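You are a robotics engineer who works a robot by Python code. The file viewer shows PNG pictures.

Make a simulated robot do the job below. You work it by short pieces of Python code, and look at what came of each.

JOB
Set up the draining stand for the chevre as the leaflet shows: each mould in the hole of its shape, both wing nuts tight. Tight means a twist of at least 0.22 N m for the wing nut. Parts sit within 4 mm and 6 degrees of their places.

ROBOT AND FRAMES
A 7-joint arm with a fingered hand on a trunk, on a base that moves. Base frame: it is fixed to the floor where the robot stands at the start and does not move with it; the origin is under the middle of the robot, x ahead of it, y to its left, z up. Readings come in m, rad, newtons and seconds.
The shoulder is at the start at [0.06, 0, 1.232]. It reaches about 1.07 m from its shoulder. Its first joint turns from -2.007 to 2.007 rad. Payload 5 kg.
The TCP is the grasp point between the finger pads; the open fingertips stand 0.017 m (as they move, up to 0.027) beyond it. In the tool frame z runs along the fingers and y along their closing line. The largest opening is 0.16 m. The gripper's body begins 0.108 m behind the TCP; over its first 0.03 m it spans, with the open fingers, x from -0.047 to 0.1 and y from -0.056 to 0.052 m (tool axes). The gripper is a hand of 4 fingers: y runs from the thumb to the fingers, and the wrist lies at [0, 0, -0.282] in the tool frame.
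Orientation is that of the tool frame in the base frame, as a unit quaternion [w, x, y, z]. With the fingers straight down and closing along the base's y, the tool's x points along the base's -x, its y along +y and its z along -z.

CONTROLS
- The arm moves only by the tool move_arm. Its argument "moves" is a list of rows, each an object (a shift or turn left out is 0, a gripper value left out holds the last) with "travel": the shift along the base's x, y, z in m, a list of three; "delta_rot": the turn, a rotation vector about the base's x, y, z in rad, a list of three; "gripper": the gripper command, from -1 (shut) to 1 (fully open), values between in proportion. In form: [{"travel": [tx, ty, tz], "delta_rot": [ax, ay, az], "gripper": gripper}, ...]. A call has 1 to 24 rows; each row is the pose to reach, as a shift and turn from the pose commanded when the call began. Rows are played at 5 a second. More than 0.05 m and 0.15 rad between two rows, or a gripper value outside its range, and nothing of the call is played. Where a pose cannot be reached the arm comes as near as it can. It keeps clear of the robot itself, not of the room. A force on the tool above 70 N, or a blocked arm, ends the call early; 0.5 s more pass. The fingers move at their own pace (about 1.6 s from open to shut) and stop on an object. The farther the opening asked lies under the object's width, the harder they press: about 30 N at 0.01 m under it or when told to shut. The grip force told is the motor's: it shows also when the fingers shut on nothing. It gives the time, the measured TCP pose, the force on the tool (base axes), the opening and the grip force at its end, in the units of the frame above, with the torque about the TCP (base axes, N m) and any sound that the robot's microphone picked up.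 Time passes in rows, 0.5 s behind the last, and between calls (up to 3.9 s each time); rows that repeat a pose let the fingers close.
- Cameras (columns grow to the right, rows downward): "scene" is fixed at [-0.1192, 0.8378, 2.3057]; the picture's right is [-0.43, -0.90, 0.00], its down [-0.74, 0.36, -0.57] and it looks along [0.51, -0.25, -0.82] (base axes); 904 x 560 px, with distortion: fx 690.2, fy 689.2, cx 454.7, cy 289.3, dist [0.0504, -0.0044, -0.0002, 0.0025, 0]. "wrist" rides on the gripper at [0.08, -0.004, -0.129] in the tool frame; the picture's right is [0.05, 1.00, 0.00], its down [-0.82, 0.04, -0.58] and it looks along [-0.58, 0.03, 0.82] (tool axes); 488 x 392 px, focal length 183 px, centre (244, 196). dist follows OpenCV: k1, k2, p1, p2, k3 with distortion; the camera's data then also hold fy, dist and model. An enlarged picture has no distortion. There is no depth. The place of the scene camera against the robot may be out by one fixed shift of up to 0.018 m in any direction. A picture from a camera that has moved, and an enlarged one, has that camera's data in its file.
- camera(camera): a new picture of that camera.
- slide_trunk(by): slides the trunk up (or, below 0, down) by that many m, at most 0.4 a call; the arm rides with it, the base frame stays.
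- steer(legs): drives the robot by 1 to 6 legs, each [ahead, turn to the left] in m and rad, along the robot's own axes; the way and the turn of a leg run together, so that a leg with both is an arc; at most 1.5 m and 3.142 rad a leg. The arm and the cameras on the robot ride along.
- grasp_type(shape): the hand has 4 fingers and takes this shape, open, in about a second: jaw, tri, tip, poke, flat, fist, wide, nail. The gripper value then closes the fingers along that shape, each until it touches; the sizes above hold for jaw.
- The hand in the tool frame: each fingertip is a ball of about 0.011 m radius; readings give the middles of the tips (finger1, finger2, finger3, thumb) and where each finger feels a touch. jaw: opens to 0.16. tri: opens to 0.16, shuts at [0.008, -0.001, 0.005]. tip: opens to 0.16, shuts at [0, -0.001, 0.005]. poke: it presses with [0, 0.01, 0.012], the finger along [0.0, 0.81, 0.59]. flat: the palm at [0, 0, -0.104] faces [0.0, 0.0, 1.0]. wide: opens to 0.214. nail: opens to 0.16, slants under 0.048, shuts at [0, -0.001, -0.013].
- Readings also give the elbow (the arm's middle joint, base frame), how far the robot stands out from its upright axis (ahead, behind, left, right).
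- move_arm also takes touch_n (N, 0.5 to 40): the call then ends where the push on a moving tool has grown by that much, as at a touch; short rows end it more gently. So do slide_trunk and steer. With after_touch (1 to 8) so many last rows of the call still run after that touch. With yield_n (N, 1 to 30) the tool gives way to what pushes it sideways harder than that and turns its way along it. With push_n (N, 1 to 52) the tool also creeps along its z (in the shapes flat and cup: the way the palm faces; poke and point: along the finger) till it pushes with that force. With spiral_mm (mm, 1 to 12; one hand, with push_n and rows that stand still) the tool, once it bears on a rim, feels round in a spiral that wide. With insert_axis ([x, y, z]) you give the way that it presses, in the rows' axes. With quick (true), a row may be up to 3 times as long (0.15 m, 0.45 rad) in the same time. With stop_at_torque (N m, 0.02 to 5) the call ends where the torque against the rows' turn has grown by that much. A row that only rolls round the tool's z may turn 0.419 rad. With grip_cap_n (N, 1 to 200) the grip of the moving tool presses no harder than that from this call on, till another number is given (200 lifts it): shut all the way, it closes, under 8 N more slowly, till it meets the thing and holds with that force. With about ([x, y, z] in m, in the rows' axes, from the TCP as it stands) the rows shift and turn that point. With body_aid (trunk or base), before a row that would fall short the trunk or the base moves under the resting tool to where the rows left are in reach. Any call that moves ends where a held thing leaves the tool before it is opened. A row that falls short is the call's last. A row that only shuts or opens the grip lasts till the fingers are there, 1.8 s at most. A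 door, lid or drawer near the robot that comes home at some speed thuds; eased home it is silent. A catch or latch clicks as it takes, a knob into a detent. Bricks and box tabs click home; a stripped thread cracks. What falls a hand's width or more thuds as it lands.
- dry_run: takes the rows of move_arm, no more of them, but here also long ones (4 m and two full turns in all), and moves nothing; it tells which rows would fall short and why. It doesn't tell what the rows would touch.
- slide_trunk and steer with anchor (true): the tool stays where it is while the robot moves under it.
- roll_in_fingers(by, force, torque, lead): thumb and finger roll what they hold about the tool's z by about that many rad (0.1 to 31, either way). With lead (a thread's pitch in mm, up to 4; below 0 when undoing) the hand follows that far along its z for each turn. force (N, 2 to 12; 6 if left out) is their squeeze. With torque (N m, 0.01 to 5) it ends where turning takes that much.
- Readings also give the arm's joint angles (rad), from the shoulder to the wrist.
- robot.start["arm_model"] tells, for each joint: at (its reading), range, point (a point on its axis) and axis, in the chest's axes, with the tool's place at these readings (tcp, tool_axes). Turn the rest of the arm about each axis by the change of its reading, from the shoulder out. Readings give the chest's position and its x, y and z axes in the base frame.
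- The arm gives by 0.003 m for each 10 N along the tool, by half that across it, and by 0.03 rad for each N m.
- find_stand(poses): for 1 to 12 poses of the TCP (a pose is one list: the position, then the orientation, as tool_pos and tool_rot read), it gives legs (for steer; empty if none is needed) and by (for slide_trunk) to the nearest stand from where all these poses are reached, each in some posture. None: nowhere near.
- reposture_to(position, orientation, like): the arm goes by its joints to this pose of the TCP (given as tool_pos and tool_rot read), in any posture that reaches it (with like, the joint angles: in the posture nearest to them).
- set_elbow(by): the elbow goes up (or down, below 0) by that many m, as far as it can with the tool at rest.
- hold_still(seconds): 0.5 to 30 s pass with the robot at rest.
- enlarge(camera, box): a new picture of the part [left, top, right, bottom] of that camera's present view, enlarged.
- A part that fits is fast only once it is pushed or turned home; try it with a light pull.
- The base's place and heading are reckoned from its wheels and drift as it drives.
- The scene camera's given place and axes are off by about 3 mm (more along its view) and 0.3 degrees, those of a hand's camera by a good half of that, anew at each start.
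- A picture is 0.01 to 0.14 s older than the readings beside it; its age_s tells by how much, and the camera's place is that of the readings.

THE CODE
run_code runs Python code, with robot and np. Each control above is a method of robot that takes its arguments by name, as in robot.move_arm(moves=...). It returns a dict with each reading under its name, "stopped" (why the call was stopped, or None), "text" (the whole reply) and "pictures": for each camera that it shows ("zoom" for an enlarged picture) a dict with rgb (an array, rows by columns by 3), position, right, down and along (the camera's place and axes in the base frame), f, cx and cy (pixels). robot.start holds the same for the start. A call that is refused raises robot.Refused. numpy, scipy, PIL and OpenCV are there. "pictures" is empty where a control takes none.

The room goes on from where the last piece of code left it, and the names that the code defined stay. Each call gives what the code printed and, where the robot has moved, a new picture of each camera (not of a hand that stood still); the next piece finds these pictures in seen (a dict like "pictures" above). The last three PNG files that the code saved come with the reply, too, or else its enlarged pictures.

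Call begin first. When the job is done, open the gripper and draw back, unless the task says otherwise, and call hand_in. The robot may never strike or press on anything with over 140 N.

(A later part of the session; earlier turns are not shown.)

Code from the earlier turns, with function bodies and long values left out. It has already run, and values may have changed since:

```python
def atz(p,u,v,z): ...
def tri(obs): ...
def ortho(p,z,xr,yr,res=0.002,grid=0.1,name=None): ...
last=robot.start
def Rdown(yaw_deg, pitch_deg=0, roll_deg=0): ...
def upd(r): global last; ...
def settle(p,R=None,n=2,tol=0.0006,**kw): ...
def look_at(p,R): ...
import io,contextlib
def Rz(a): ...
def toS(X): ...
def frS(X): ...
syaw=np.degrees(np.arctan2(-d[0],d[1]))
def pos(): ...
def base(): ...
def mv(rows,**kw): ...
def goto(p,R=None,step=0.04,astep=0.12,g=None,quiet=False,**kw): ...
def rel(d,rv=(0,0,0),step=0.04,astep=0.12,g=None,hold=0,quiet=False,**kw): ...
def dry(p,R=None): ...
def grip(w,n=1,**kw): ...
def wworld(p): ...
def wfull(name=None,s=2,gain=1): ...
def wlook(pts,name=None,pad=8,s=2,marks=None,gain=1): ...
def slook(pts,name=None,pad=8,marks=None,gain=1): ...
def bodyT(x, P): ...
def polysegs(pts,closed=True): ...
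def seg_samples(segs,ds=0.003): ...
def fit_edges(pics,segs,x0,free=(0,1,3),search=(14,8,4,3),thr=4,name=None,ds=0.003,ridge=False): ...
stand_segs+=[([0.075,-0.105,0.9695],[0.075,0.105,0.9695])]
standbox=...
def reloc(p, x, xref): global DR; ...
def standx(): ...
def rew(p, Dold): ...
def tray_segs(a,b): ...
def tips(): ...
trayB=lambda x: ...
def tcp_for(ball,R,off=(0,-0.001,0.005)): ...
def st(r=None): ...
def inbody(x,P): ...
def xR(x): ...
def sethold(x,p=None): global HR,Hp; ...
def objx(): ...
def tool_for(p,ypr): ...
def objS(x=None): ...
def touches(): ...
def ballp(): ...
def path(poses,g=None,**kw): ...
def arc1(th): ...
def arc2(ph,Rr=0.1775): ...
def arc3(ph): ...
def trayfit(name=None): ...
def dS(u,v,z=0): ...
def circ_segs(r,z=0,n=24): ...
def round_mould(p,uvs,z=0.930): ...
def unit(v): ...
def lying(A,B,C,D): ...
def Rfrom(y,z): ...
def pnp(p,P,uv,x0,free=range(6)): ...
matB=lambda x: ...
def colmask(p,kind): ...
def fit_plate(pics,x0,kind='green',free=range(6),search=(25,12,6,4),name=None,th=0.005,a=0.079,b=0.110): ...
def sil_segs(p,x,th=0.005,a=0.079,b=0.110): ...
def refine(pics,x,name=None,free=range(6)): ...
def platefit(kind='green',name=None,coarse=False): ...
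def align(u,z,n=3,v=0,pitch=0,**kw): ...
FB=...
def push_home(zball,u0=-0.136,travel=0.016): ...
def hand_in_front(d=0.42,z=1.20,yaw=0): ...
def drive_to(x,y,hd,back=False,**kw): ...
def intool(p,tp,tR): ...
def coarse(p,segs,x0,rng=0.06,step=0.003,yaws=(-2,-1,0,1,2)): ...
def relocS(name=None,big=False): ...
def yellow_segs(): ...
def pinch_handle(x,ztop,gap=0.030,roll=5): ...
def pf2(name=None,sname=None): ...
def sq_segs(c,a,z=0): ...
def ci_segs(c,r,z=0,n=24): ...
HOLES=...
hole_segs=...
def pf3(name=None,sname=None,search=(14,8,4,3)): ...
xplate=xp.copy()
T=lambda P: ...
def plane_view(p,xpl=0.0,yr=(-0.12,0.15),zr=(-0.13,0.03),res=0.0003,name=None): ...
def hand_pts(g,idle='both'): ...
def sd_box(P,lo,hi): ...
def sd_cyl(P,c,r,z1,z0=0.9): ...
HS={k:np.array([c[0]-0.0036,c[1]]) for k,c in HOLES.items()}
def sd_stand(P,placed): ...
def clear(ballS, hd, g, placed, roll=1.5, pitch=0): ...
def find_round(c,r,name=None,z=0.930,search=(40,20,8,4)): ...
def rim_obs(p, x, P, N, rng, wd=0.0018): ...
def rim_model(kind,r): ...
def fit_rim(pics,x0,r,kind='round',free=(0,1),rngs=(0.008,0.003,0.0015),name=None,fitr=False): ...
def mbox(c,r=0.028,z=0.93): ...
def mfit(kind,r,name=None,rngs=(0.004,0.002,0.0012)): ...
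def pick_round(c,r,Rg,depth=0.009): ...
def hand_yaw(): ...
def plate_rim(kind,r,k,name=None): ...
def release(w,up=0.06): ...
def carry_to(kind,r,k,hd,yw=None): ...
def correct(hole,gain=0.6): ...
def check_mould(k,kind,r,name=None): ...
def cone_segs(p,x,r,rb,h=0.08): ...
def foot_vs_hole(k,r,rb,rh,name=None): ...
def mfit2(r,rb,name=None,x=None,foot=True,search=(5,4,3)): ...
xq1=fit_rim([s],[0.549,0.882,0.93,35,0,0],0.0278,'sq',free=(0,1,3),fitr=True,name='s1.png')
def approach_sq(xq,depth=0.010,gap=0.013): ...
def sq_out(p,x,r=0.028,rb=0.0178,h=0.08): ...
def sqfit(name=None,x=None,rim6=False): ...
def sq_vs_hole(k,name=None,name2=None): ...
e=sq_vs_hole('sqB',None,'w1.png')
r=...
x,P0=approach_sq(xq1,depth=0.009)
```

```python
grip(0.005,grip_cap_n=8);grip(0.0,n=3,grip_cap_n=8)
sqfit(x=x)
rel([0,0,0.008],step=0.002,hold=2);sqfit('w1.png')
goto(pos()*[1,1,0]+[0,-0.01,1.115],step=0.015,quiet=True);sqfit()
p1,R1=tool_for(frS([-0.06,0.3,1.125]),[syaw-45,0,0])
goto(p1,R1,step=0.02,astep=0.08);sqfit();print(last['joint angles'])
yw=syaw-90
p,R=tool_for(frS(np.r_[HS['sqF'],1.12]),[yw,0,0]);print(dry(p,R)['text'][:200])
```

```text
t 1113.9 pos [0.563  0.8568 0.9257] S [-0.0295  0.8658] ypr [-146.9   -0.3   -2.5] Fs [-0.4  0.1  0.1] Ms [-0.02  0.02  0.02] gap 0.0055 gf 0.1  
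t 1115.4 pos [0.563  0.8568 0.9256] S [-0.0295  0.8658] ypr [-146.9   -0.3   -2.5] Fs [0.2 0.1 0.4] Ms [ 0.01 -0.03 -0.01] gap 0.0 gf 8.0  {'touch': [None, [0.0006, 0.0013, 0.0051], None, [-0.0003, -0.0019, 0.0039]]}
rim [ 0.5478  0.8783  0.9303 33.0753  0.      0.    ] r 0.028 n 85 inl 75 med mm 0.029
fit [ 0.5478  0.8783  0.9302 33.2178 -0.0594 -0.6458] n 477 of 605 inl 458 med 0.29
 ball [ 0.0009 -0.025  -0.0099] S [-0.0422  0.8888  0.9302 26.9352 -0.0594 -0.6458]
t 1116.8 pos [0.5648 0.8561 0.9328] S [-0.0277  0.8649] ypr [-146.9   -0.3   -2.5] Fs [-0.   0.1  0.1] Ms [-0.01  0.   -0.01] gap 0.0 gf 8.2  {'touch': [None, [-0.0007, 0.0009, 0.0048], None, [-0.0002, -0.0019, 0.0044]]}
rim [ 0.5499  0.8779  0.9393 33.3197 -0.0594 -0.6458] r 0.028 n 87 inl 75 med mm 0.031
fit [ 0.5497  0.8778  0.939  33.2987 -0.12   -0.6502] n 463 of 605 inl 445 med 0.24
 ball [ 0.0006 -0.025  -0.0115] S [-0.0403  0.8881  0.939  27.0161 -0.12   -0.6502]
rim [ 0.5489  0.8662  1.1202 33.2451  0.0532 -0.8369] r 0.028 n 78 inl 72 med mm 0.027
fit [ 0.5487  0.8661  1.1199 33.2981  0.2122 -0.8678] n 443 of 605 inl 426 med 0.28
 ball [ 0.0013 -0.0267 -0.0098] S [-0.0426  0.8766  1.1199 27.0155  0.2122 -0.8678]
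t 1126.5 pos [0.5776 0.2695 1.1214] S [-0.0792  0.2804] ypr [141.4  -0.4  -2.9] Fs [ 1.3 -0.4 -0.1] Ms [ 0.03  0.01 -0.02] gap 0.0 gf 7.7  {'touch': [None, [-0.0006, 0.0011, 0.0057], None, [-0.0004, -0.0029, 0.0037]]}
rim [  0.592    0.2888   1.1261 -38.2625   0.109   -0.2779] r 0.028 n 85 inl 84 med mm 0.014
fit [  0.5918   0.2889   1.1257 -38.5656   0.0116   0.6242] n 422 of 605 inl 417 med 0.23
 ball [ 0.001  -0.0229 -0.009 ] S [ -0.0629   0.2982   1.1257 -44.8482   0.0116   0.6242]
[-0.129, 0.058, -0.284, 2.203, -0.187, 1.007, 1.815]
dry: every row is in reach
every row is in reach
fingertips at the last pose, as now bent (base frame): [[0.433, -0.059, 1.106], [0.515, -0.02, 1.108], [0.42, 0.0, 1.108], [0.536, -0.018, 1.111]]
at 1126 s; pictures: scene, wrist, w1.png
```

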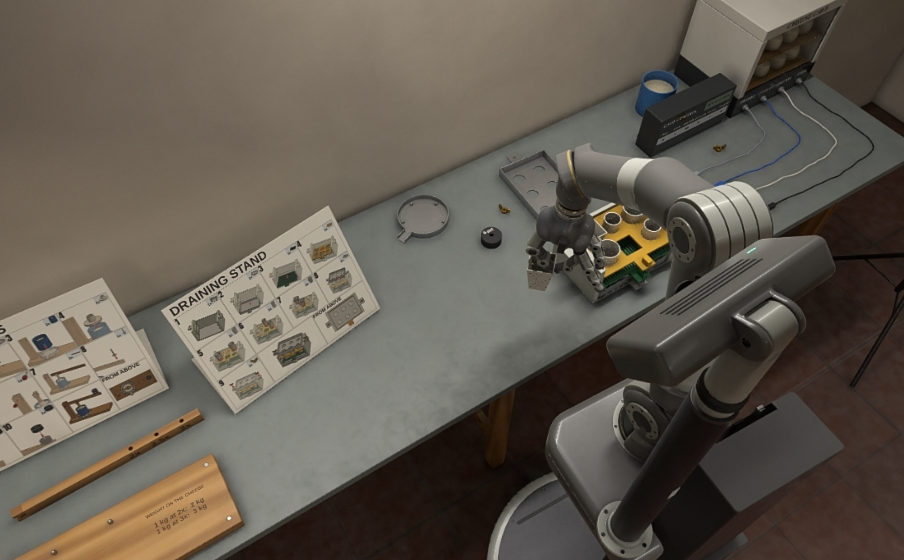

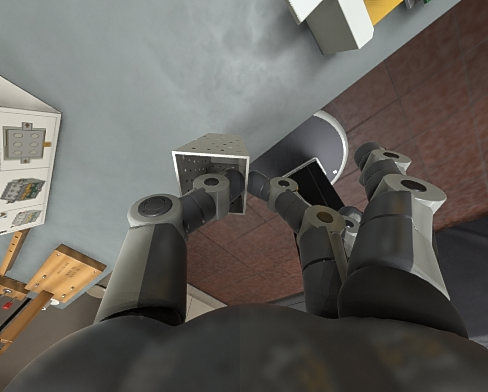

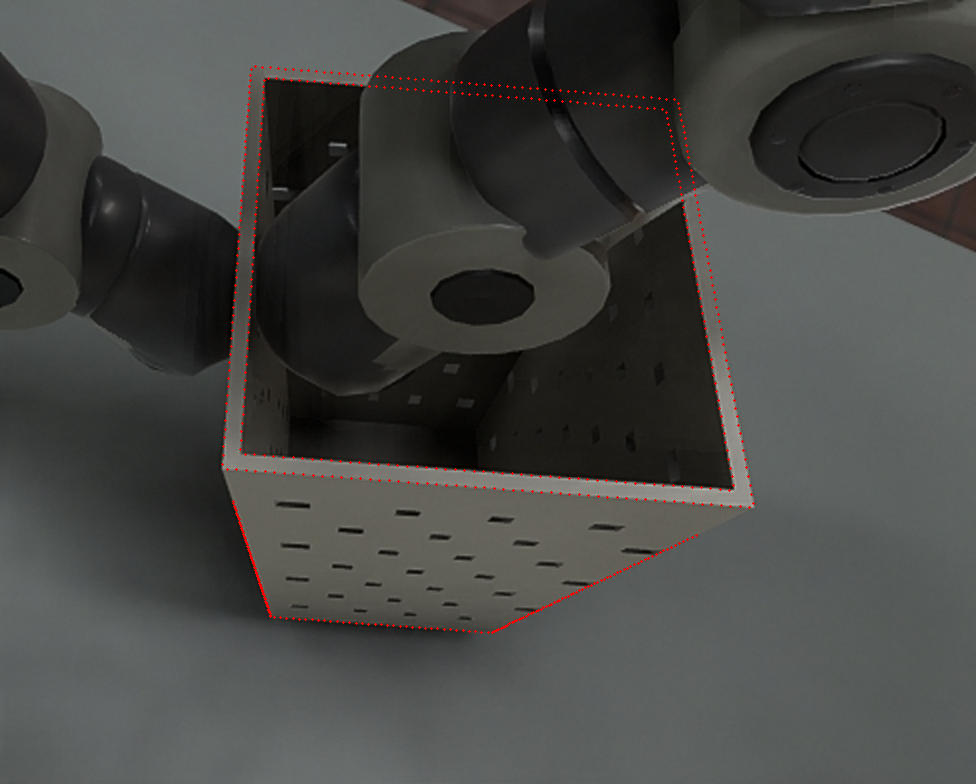

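```python
goto(p,R,step=0.02,astep=0.08);sqfit();print(last['joint angles'])
p,R=tool_for(frS(np.r_[HS['sqF'],1.08]),[yw,0,0]);rr=goto(p,R,step=0.008,quiet=True,touch_n=3);settle(p,R)
e=sq_vs_hole('sqF','w0.png','w1.png')
```

```text
t 1130.0 pos [ 0.6251 -0.0128  1.114 ] S [-0.0629 -0.0054] ypr [96.3 -0.3 -2.6] Fs [ 0.3 -0.3  0.2] Ms [0.01 0.01 0.01] gap 0.0 gf 7.4  {'touch': [None, [-0.0001, 0.0012, 0.0067], None, [0.0008, -0.0022, 0.0043]]}
rim [  0.6493  -0.0092   1.1193 -83.7335  -0.051    0.3484] r 0.028 n 89 inl 82 med mm 0.017
fit [  0.6493  -0.0091   1.1191 -83.7265  -0.015    0.226 ] n 506 of 605 inl 486 med 0.26
 ball [ 0.001  -0.0233 -0.01  ] S [ -0.0384  -0.0043   1.1191 -90.0091  -0.015    0.226 ]
[0.241, 0.435, -0.541, 1.773, -0.007, 1.154, 1.857]
t 1133.1 pos [ 0.626  -0.0086  1.074 ] S [-0.0615 -0.0013] ypr [95.9  0.1 -2.3] Fs [-0.1 -0.2  0. ] Ms [-0.01  0.    0.03] gap 0.0 gf 8.0  {'touch': [None, [-0.0001, 0.0007, 0.006], None, [-0.0001, -0.0018, 0.0033]]}
[' n 433 of 644 inl 333 med 0.77', ' n 79 of 348 inl 79 med 0.14', ' n 510 of 605 inl 472 med 0.25'] plate [-0.0054  0.0016 -0.1337] stand [-0.0018  0.0006 -0.0306]
foot-hole [ 0.0022 -0.0029  0.0409] mid-hole [ 0.0023 -0.0024  0.0859] yaw -0.33 tilt [-0.5403 -0.0727] ball [ 0.001  -0.0232 -0.0082]
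at 1133 s; pictures: scene, wrist, w0.png, w1.png
```

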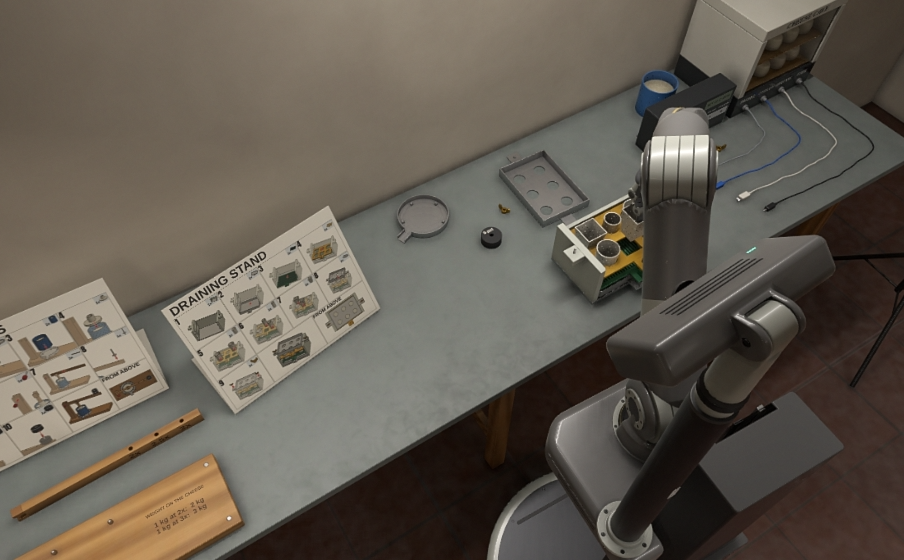

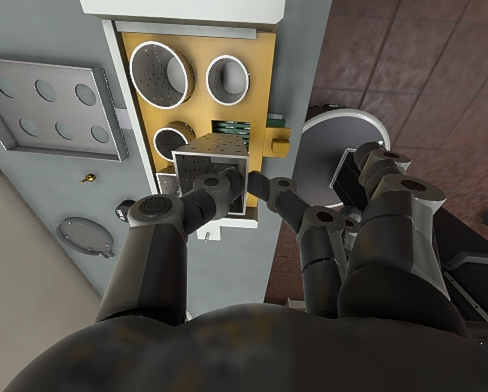

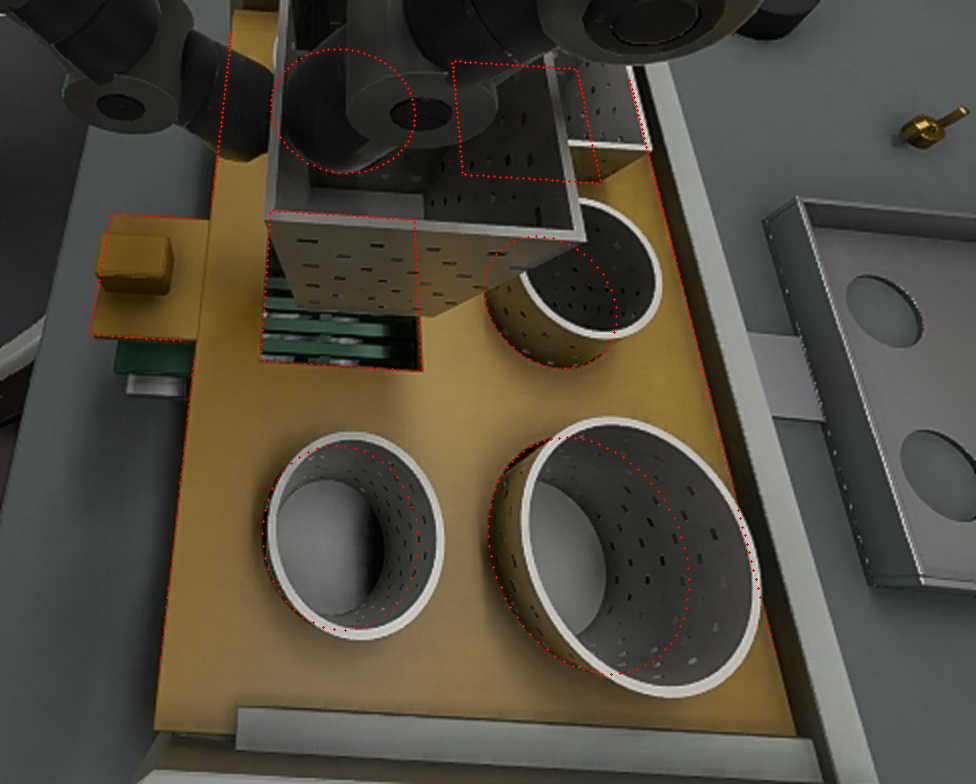

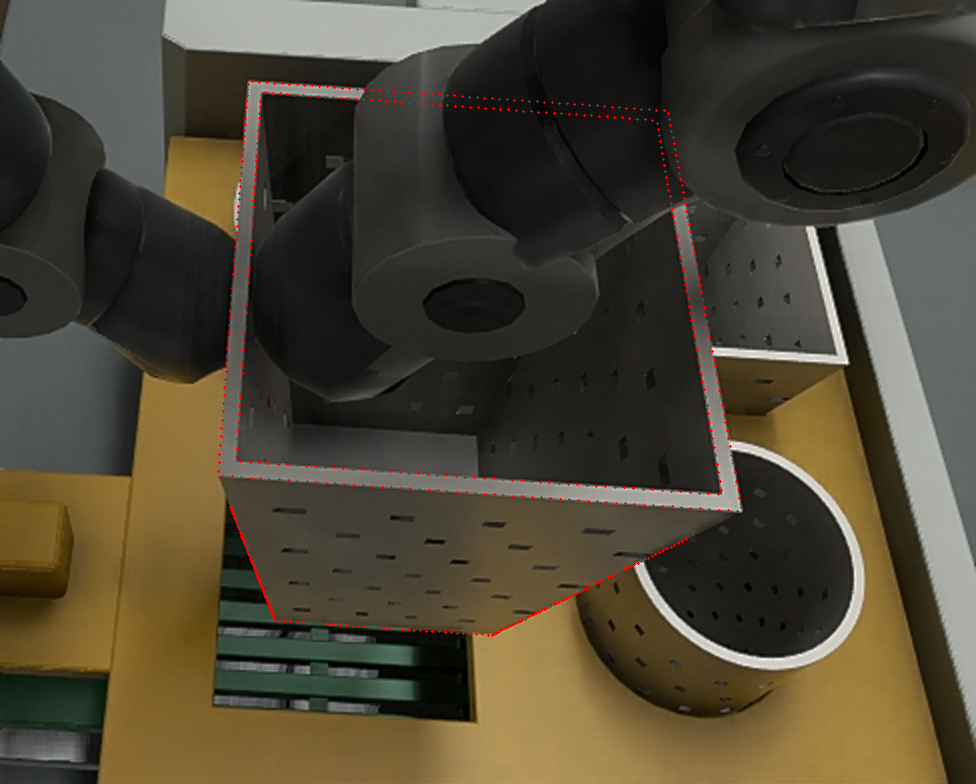

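```python
r=rel([e[0]*0.8,e[1]*0.8,1.042-objx()[2]],step=0.005,touch_n=2.5)
e=sq_vs_hole('sqF');assert np.hypot(*e[:2])<0.004 and not r['stopped']
r=rel([e[0]*0.8,e[1]*0.8,1.010-objx()[2]],step=0.004,touch_n=2.5)
e=sq_vs_hole('sqF',None,'w1.png')
if np.hypot(*e[:2])<0.003 and not r['stopped']:
    r=rel([e[0]*0.7,e[1]*0.7,0.9825-ballp()[2]],step=0.002,touch_n=2.5);print(objS(),toS(tips()))
    release(0.008);x=check_mould('sqF','sq',0.028,'w0.png')
```

```text
t 1135.1 pos [ 0.6251 -0.0071  1.0374] S [-0.0623  0.0003] ypr [95.9  0.1 -2.3] Fs [-0.  -0.2 -0.3] Ms [-0.01  0.03  0.  ] gap 0.0 gf 8.3  {'touch': [None, [-0.0012, 0.0012, 0.006], None, [0.0001, -0.0018, 0.0037]]}
[' n 382 of 644 inl 230 med 1.02', ' n 66 of 348 inl 62 med 0.13', ' n 509 of 605 inl 492 med 0.25'] plate [-0.0051  0.0009 -0.1789] stand [-0.0011  0.0126 -0.0301]
foot-hole [ 0.0007 -0.0021  0.0058] mid-hole [ 0.0007 -0.0017  0.0508] yaw -0.26 tilt [-0.5401 -0.0503] ball [-0.0006 -0.0227 -0.0097]
t 1137.3 pos [ 0.6232 -0.0068  1.0056] S [-0.0641  0.0008] ypr [95.9  0.1 -2.3] Fs [-0.1 -0.5 -0.6] Ms [0.   0.02 0.01] gap 0.0 gf 7.9  {'touch': [None, [0.0004, 0.001, 0.0063], None, [0.0003, -0.0014, 0.0042]]}
[' n 385 of 644 inl 232 med 0.97', ' n 15 of 348 inl 13 med 0.16', ' n 456 of 605 inl 433 med 0.26'] plate [-0.0053  0.0013 -0.1072] stand [   0.1486   -0.2031 -179.9858]
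foot-hole [-0.0005 -0.0013 -0.0262] mid-hole [-0.0003 -0.0009  0.0188] yaw -0.28 tilt [-0.4482 -0.1547] ball [ 0.     -0.0233 -0.0096]
t 1139.7 pos [ 0.6245 -0.0066  0.9889] S [-0.0628  0.0009] ypr [95.9  0.1 -2.3] Fs [ 0.1 -0.   0. ] Ms [-0.01  0.02  0.  ] gap 0.0 gf 7.8  {'touch': [None, [-0.0005, -0.0001, 0.0058], None, [-0.0003, -0.0018, 0.0043]]}
[ -0.0383   0.0008   0.9934 -90.3904  -0.4482  -0.1547] [[-0.1577 -0.0285  0.9814]
 [-0.0722  0.0008  0.9823]
 [-0.1645  0.0322  0.9828]
 [-0.0512  0.0006  0.9857]]
t 1141.2 pos [ 0.6244 -0.0066  0.9892] S [-0.0629  0.0009] ypr [95.9  0.1 -2.3] Fs [-0.1 -0.1  0.1] Ms [-0.02 -0.03 -0.04] gap 0.0069 gf 0.1  
rim [ 0.6459 -0.0039  0.9893  6.1536  0.2094 -0.183 ] r 0.028 n 96 inl 93 med mm 0.001
sqF [-0.0413  0.0012  0.9893 -0.129   0.2094 -0.183 ] off [-0.0037  0.0012]
at 1144 s; pictures: scene, wrist, w1.png, w0.png
```

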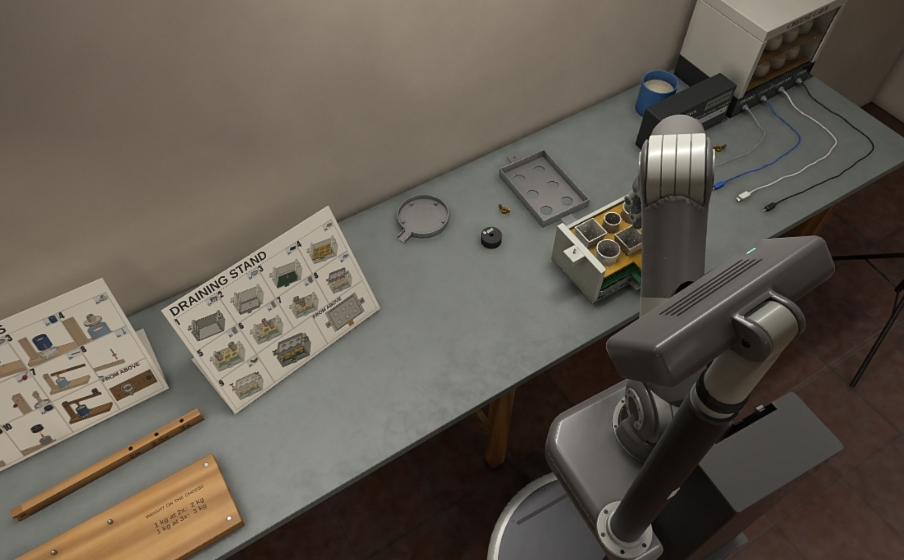

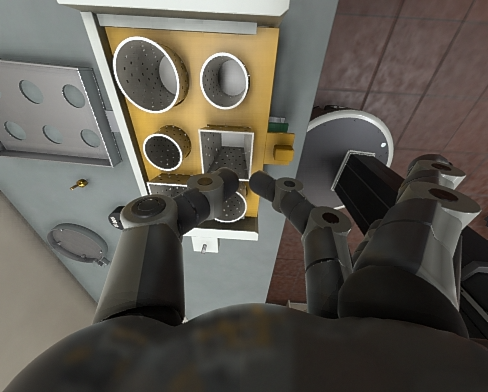

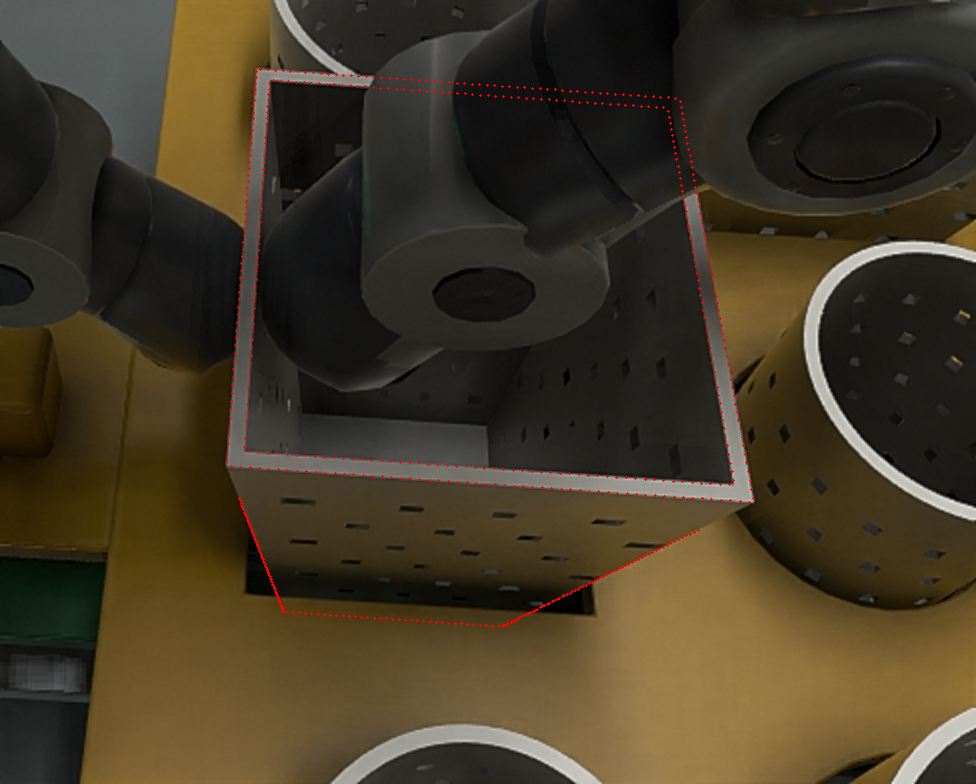

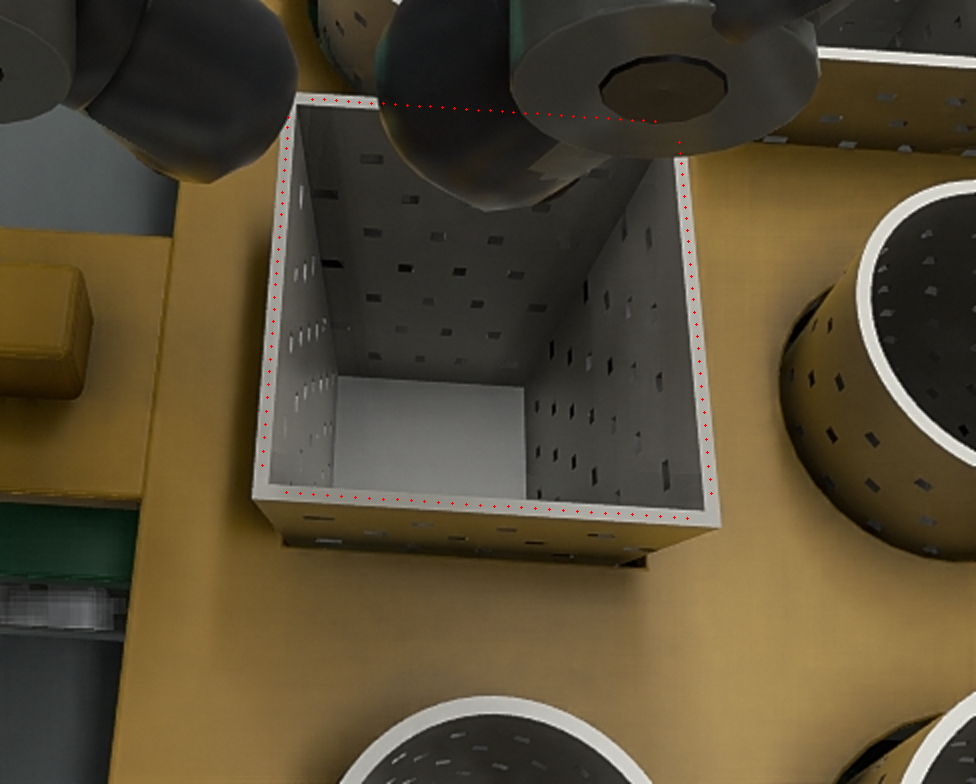

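```python
goto(np.r_[pos()[:2],1.15],quiet=True)
goto(pos(),Rdown(-170),quiet=True);goto(pos(),Rdown(-80),quiet=True)
upd(robot.grasp_type(shape='wide'))
look_at(frS([-0.03,0,1.13]),Rdown(syaw,-18))
w=relocS('w0.png',big=False)
MK={'bigF':('round',0.028),'bigB':('round',0.028),'smallF':('round',0.021),'smallB':('round',0.021),'sqF':('sq',0.028),'sqB':('sq',0.028)}
def all_moulds():
    for k,(kind,r) in MK.items():
        with contextlib.redirect_stdout(io.StringIO()): x=check_mould(k,kind,r)
        print(k,objS(x),'off hole',objS(x)[:2]-HS[k])
all_moulds()
xp=fit_edges([w],FB,xplate,name='w1.png');print(objS(xp))
slook([[0.82,-0.05,0.85],[1.14,0.14,0.88],[0.82,0.18,0.85],[1.14,-0.05,0.85]],'s0.png',gain=1.3)
```

```text
t 1155.7 pos [ 0.6591 -0.0052  1.1289] S [-0.0283 -0.0015] ypr [ 6.3 18.1  0.1] Fs [-0.   0.2  0.1] Ms [-0.03  0.02  0.01] gap 0.2135 gf 0.1  
fit [ 0.6863 -0.001   0.      6.1229  0.      0.    ] n 348 of 348 inl 346 med 0.48
DR [0.101  0.0062 0.3386]
bigF [-0.0368  0.069   0.9892  0.     -0.2485  0.0294] off hole [0.0008 0.001 ]
bigB [ 0.0304 -0.0679  0.9896  0.     -0.1412  0.1726] off hole [-0.      0.0001]
smallF [-0.0372 -0.0679  0.99    0.     -0.4944 -0.0364] off hole [0.0004 0.0001]
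smallB [0.0306 0.0008 0.9902 0.     0.2698 0.0386] off hole [0.0002 0.0008]
sqF [-0.0386  0.0008  0.9894  0.0107  0.1005 -0.0465] off hole [-0.001   0.0008]
sqB [ 0.0305  0.0679  0.9899 -0.3105  0.1002 -0.2088] off hole [ 0.0001 -0.0001]
fit [ 0.6833 -0.0001  0.9563  6.2455  0.      0.    ] n 141 of 141 inl 132 med 0.48
[-0.0036  0.0009  0.9563 -0.0371  0.      0.    ]
at 1156 s; pictures: scene, wrist, w0.png, w1.png, s0.png
```

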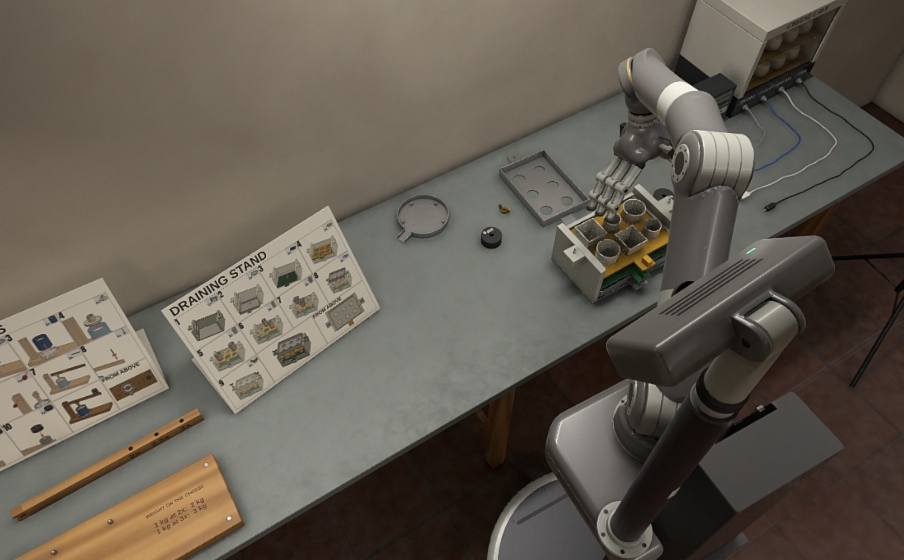

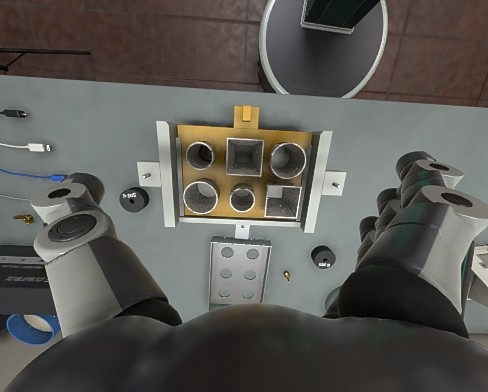

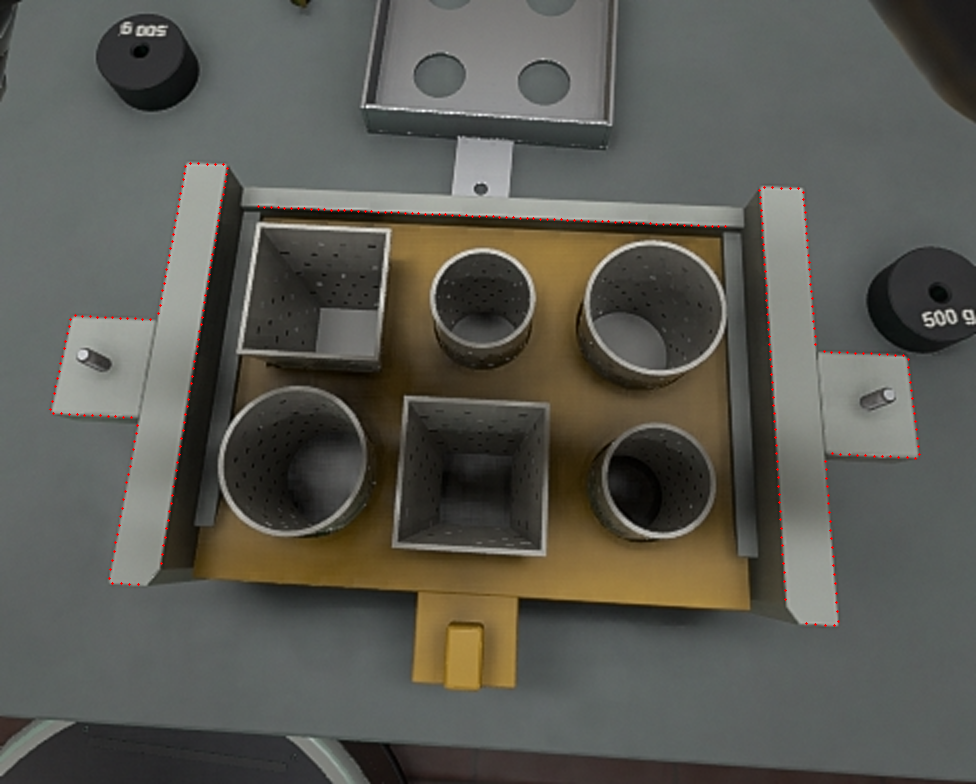

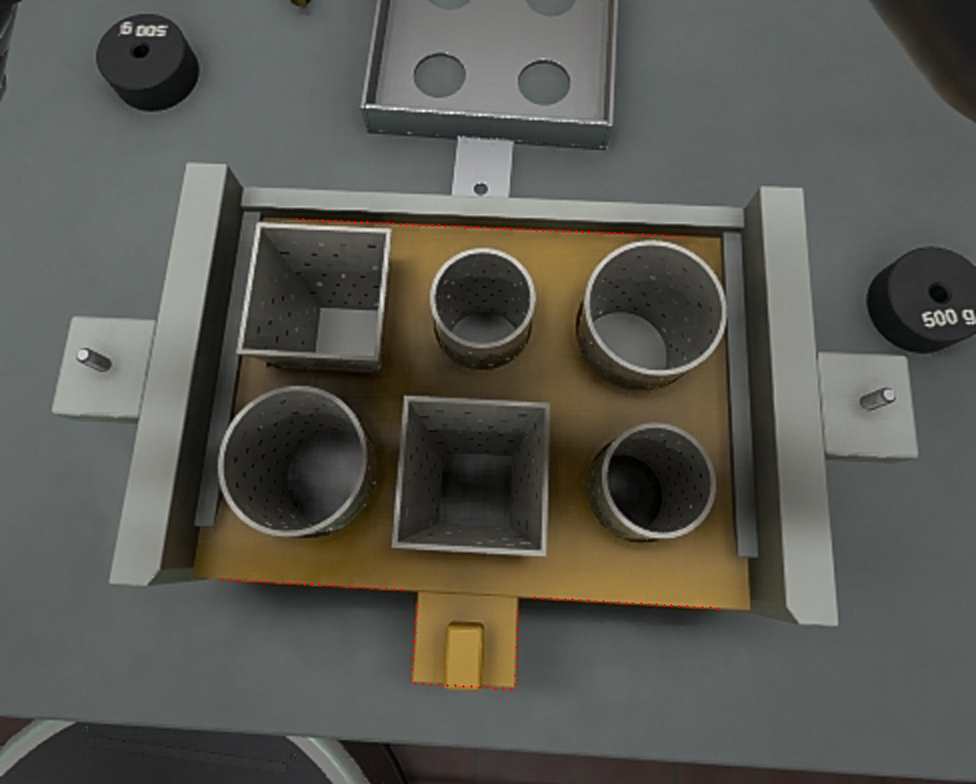

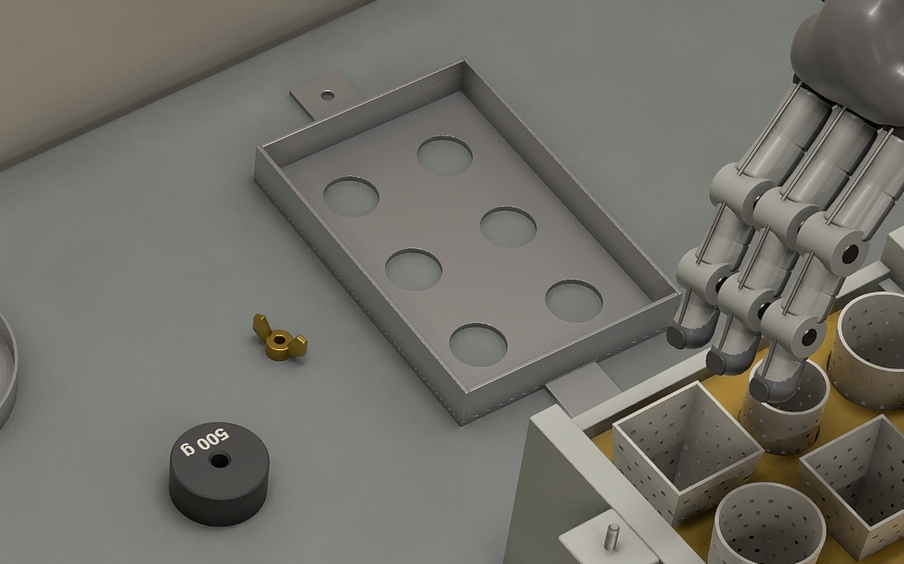

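```python
hand_in_front(0.45,1.22)
drive_to(0.225,-0.12,6)
look_at(frS([-0.03,0,1.14]),Rdown(syaw,-14))
w=relocS('w0.png',big=True);print(base())
```

```text
base [ 0.2071 -0.1161  7.2141] None [0.511, 0.302, 0.345, 0.345]
t 1169.5 pos [ 0.6559 -0.0039  1.1375] S [-0.0313  0.0001] ypr [ 6.6 14.  -0. ] Fs [-0.4 -0.3 -0.1] Ms [ 0.01 -0.01  0.02] gap 0.2135 gf 0.1  
fit [0.6721 0.003  0.     6.7534 0.     0.    ] n 348 of 348 inl 348 med 0.47
DR [ 0.116   0.0074 -0.1322]
[ 0.2211 -0.1158  6.6287]
at 1169 s; pictures: scene, wrist, w0.png
```

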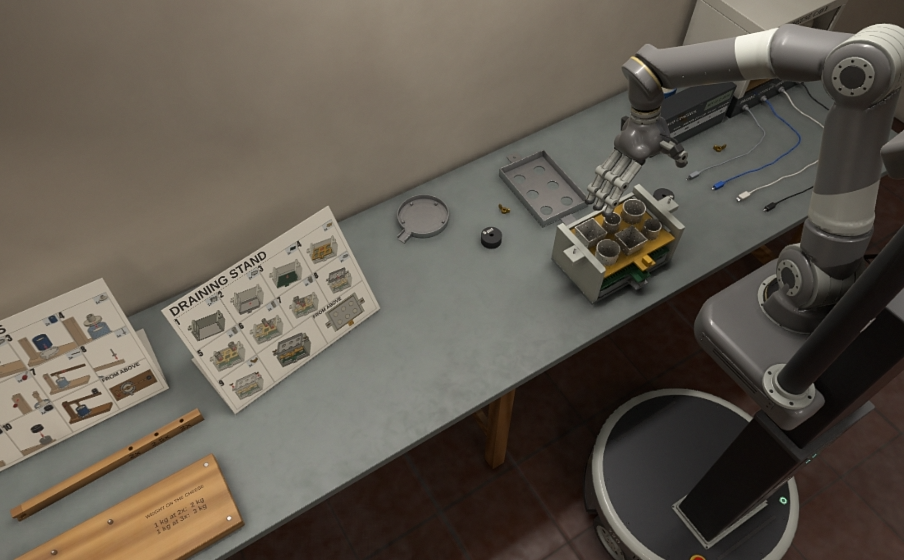

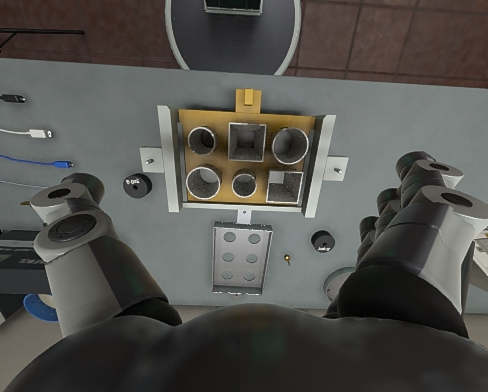

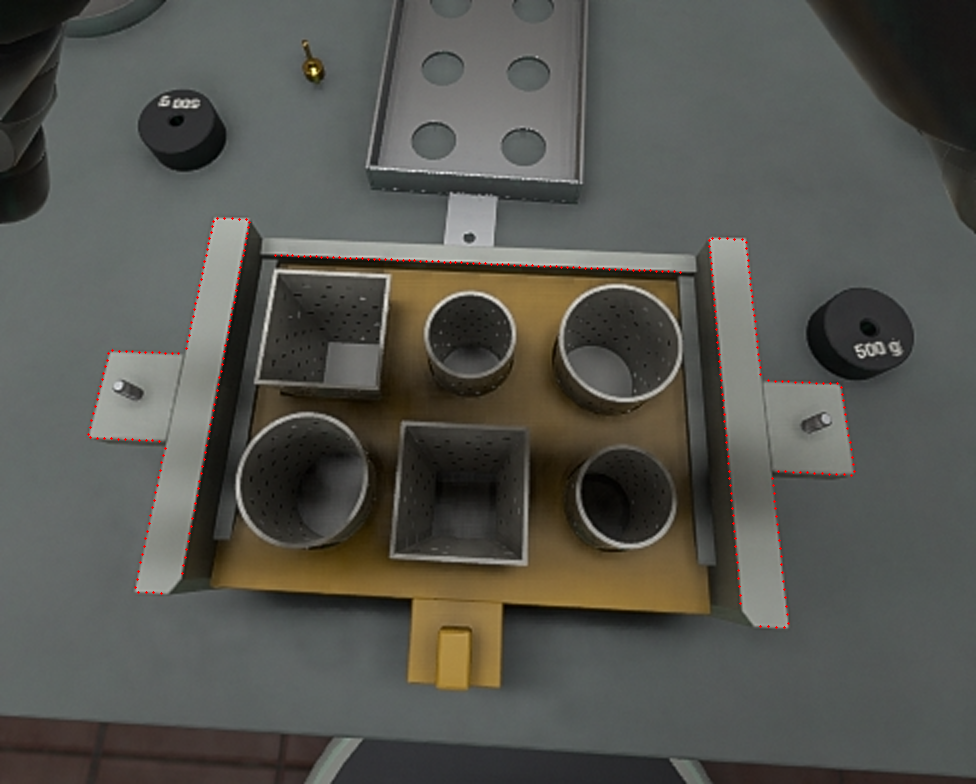

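```python
tb=[[0.80,-0.06,0.85],[1.15,0.14,0.88],[0.80,0.14,0.85],[1.15,-0.06,0.85]]
ts=slook(tb,'s0.png',gain=1.3)
look_at([0.93,0.03,1.06],Rdown(4,-5))
tw=wlook(tb,'w0.png',gain=1.3,pad=4)
ortho(tw,0.8515,(0.79,1.17),(-0.08,0.2),res=0.0004,grid=0.05,name='a.png')
print(last['joint angles'])
```

```text
t 1171.8 pos [0.93   0.0321 1.0649] S [0.2451 0.0059] ypr [4.  5.  0.1] Fs [ 0.   0.2 -0.4] Ms [-0.01 -0.01  0.  ] gap 0.2135 gf 0.1  
[0.126, 0.869, 0.401, 1.148, -0.738, 1.506, -1.698]
at 1172 s; pictures: scene, wrist, s0.png, w0.png, a.png
```

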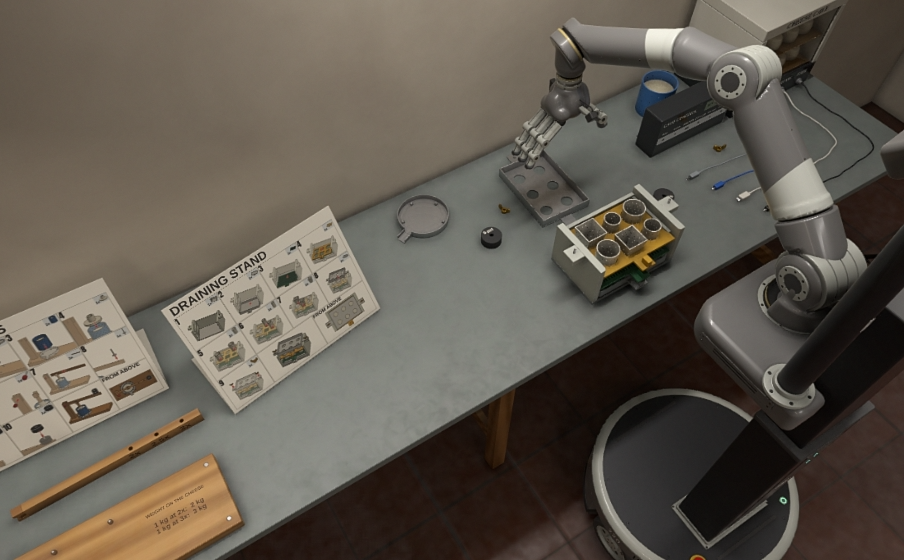

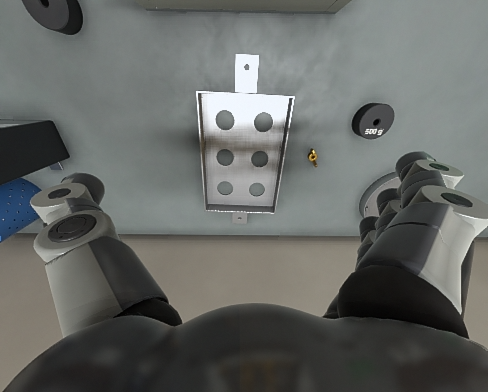

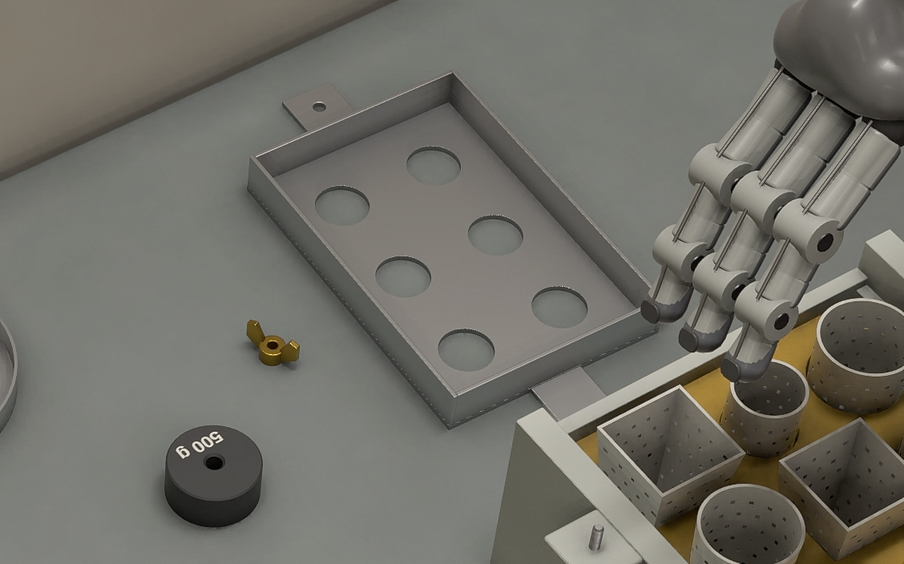

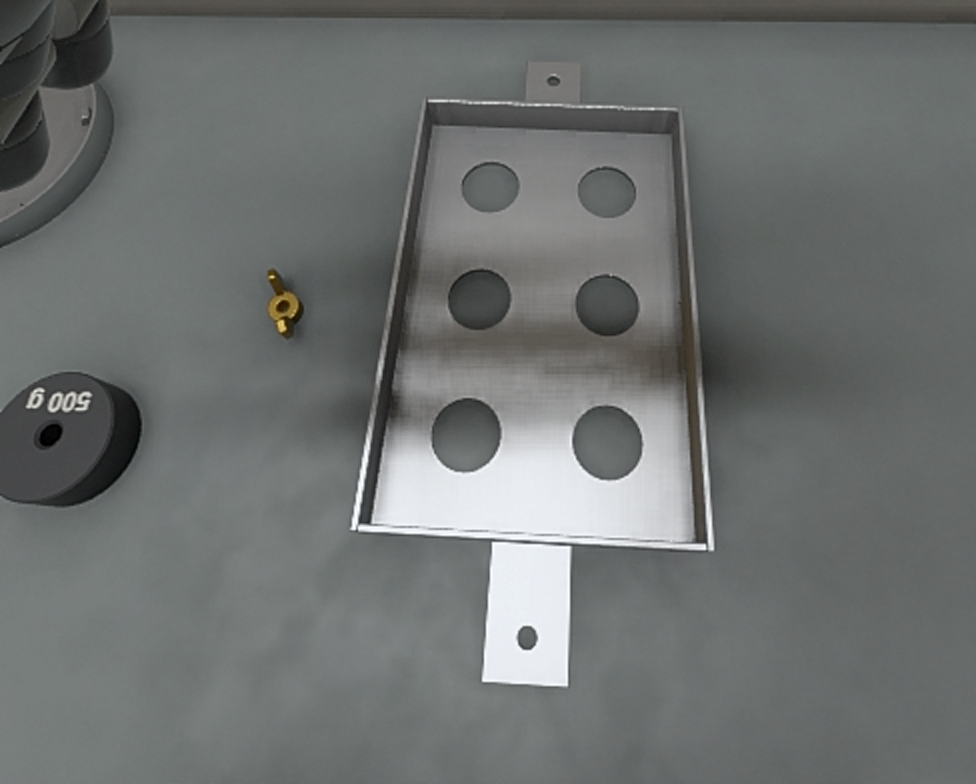

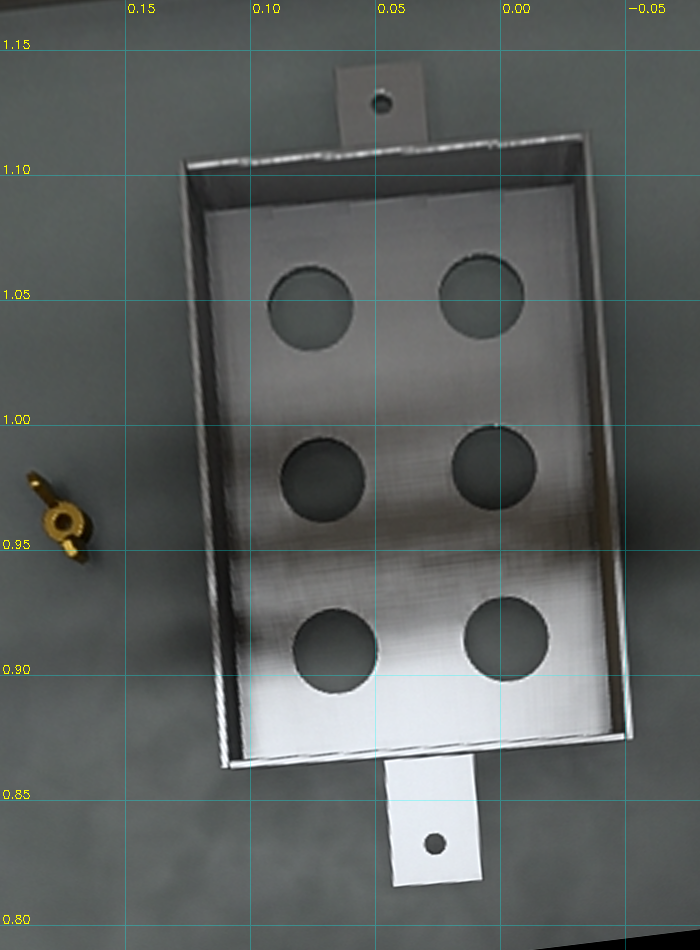

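```python
TH=0.002
t_holes=sum([ci_segs((a,b),0.017,TH) for a in(-0.068,0,0.068) for b in(-0.034,0.034)],[])
xt=fit_edges([tw],t_holes,[0.980,0.037,0.85,4.2,0,0],free=(0,1,2,3),ds=0.002)
xt2=fit_edges([ts],t_holes,xt,free=(0,1,3),ds=0.002)
B=lambda p,u,v,z,x=None: inbody(xt if x is None else x,atz(p,u,v,z))
zf=xt[2]+TH
print('ear hole near',B(tw,527.5,638,zf),'far',B(tw,553.5,80,zf))
print('ear corners',B(tw,482.5,681,zf),B(tw,568,686.5,zf),B(tw,528,62,zf),B(tw,581,63.5,zf))
for n,(a,b) in {'FL':((425,98.5),(249,157)),'FR':((682.5,108.5),(452.5,71)),'NL':((351,529),(455,399))}.items():
    X=tri([(tw,*a),(ts,*b)]);print(n,X,inbody(xt,X[0] if isinstance(X,tuple) else X))
for sg in(-1,1):
    c=bodyT(xt,np.array([sg*0.1468,0,TH]));w=wlook([c+[0.02,0.02,0],c-[0.02,0.02,0]],pad=2)
    for r_ in(0.0038,0.0042,0.0045):
        xh=fit_edges([w],circ_segs(r_,n=24),np.r_[c,0,0,0],free=(0,1),search=(14,8,4),ds=0.0005,name='w%d.png'%(sg>0) if r_==0.0042 else None);print(inbody(xt,xh[:3]))
```

```text
fit [0.9793 0.0364 0.8525 4.0744 0.     0.    ] n 288 of 288 inl 288 med 0.11
fit [0.9788 0.0348 0.8525 4.1153 0.     0.    ] n 283 of 288 inl 283 med 0.1
ear hole near [-0.147  -0.0002  0.002 ] far [0.1479 0.0002 0.002 ]
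ear corners [-0.1625  0.0175  0.002 ] [-0.1625 -0.0177  0.002 ] [0.1618 0.0174 0.002 ] [ 0.1622 -0.0172  0.002 ]
FL (array([1.0849, 0.1187, 0.8801]), [2.2997677634204835e-05, 2.2997677634209904e-05]) [0.1111 0.0745 0.0276]
FR (array([ 1.095 , -0.0311,  0.8803]), [0.00028793922936475686, 0.0002879392293653922]) [ 0.1106 -0.0756  0.0278]
NL (array([0.862 , 0.1029, 0.8801]), [0.0014464896971118604, 0.0014464896971120244]) [-0.1124  0.0747  0.0276]
fit [0.833  0.0265 0.8545 0.     0.     0.    ] n 24 of 24 inl 7 med 3.02
[-0.1467  0.0006  0.002 ]
fit [0.8325 0.0259 0.8545 0.     0.     0.    ] n 48 of 48 inl 22 med 1.76
[-0.1472 -0.0001  0.002 ]
fit [0.8328 0.0259 0.8545 0.     0.     0.    ] n 48 of 48 inl 48 med 0.4
[-0.1469 -0.0001  0.002 ]
fit [1.126  0.0474 0.8545 0.     0.     0.    ] n 24 of 24 inl 11 med 1.72
[0.1471 0.0005 0.002 ]
fit [1.126  0.0469 0.8545 0.     0.     0.    ] n 48 of 48 inl 48 med 0.29
[0.147 0.    0.002]
fit [1.1262 0.0468 0.8545 0.     0.     0.    ] n 48 of 48 inl 33 med 0.93
[ 0.1472 -0.      0.002 ]
at 1172 s; pictures: w0.png, w1.png
```

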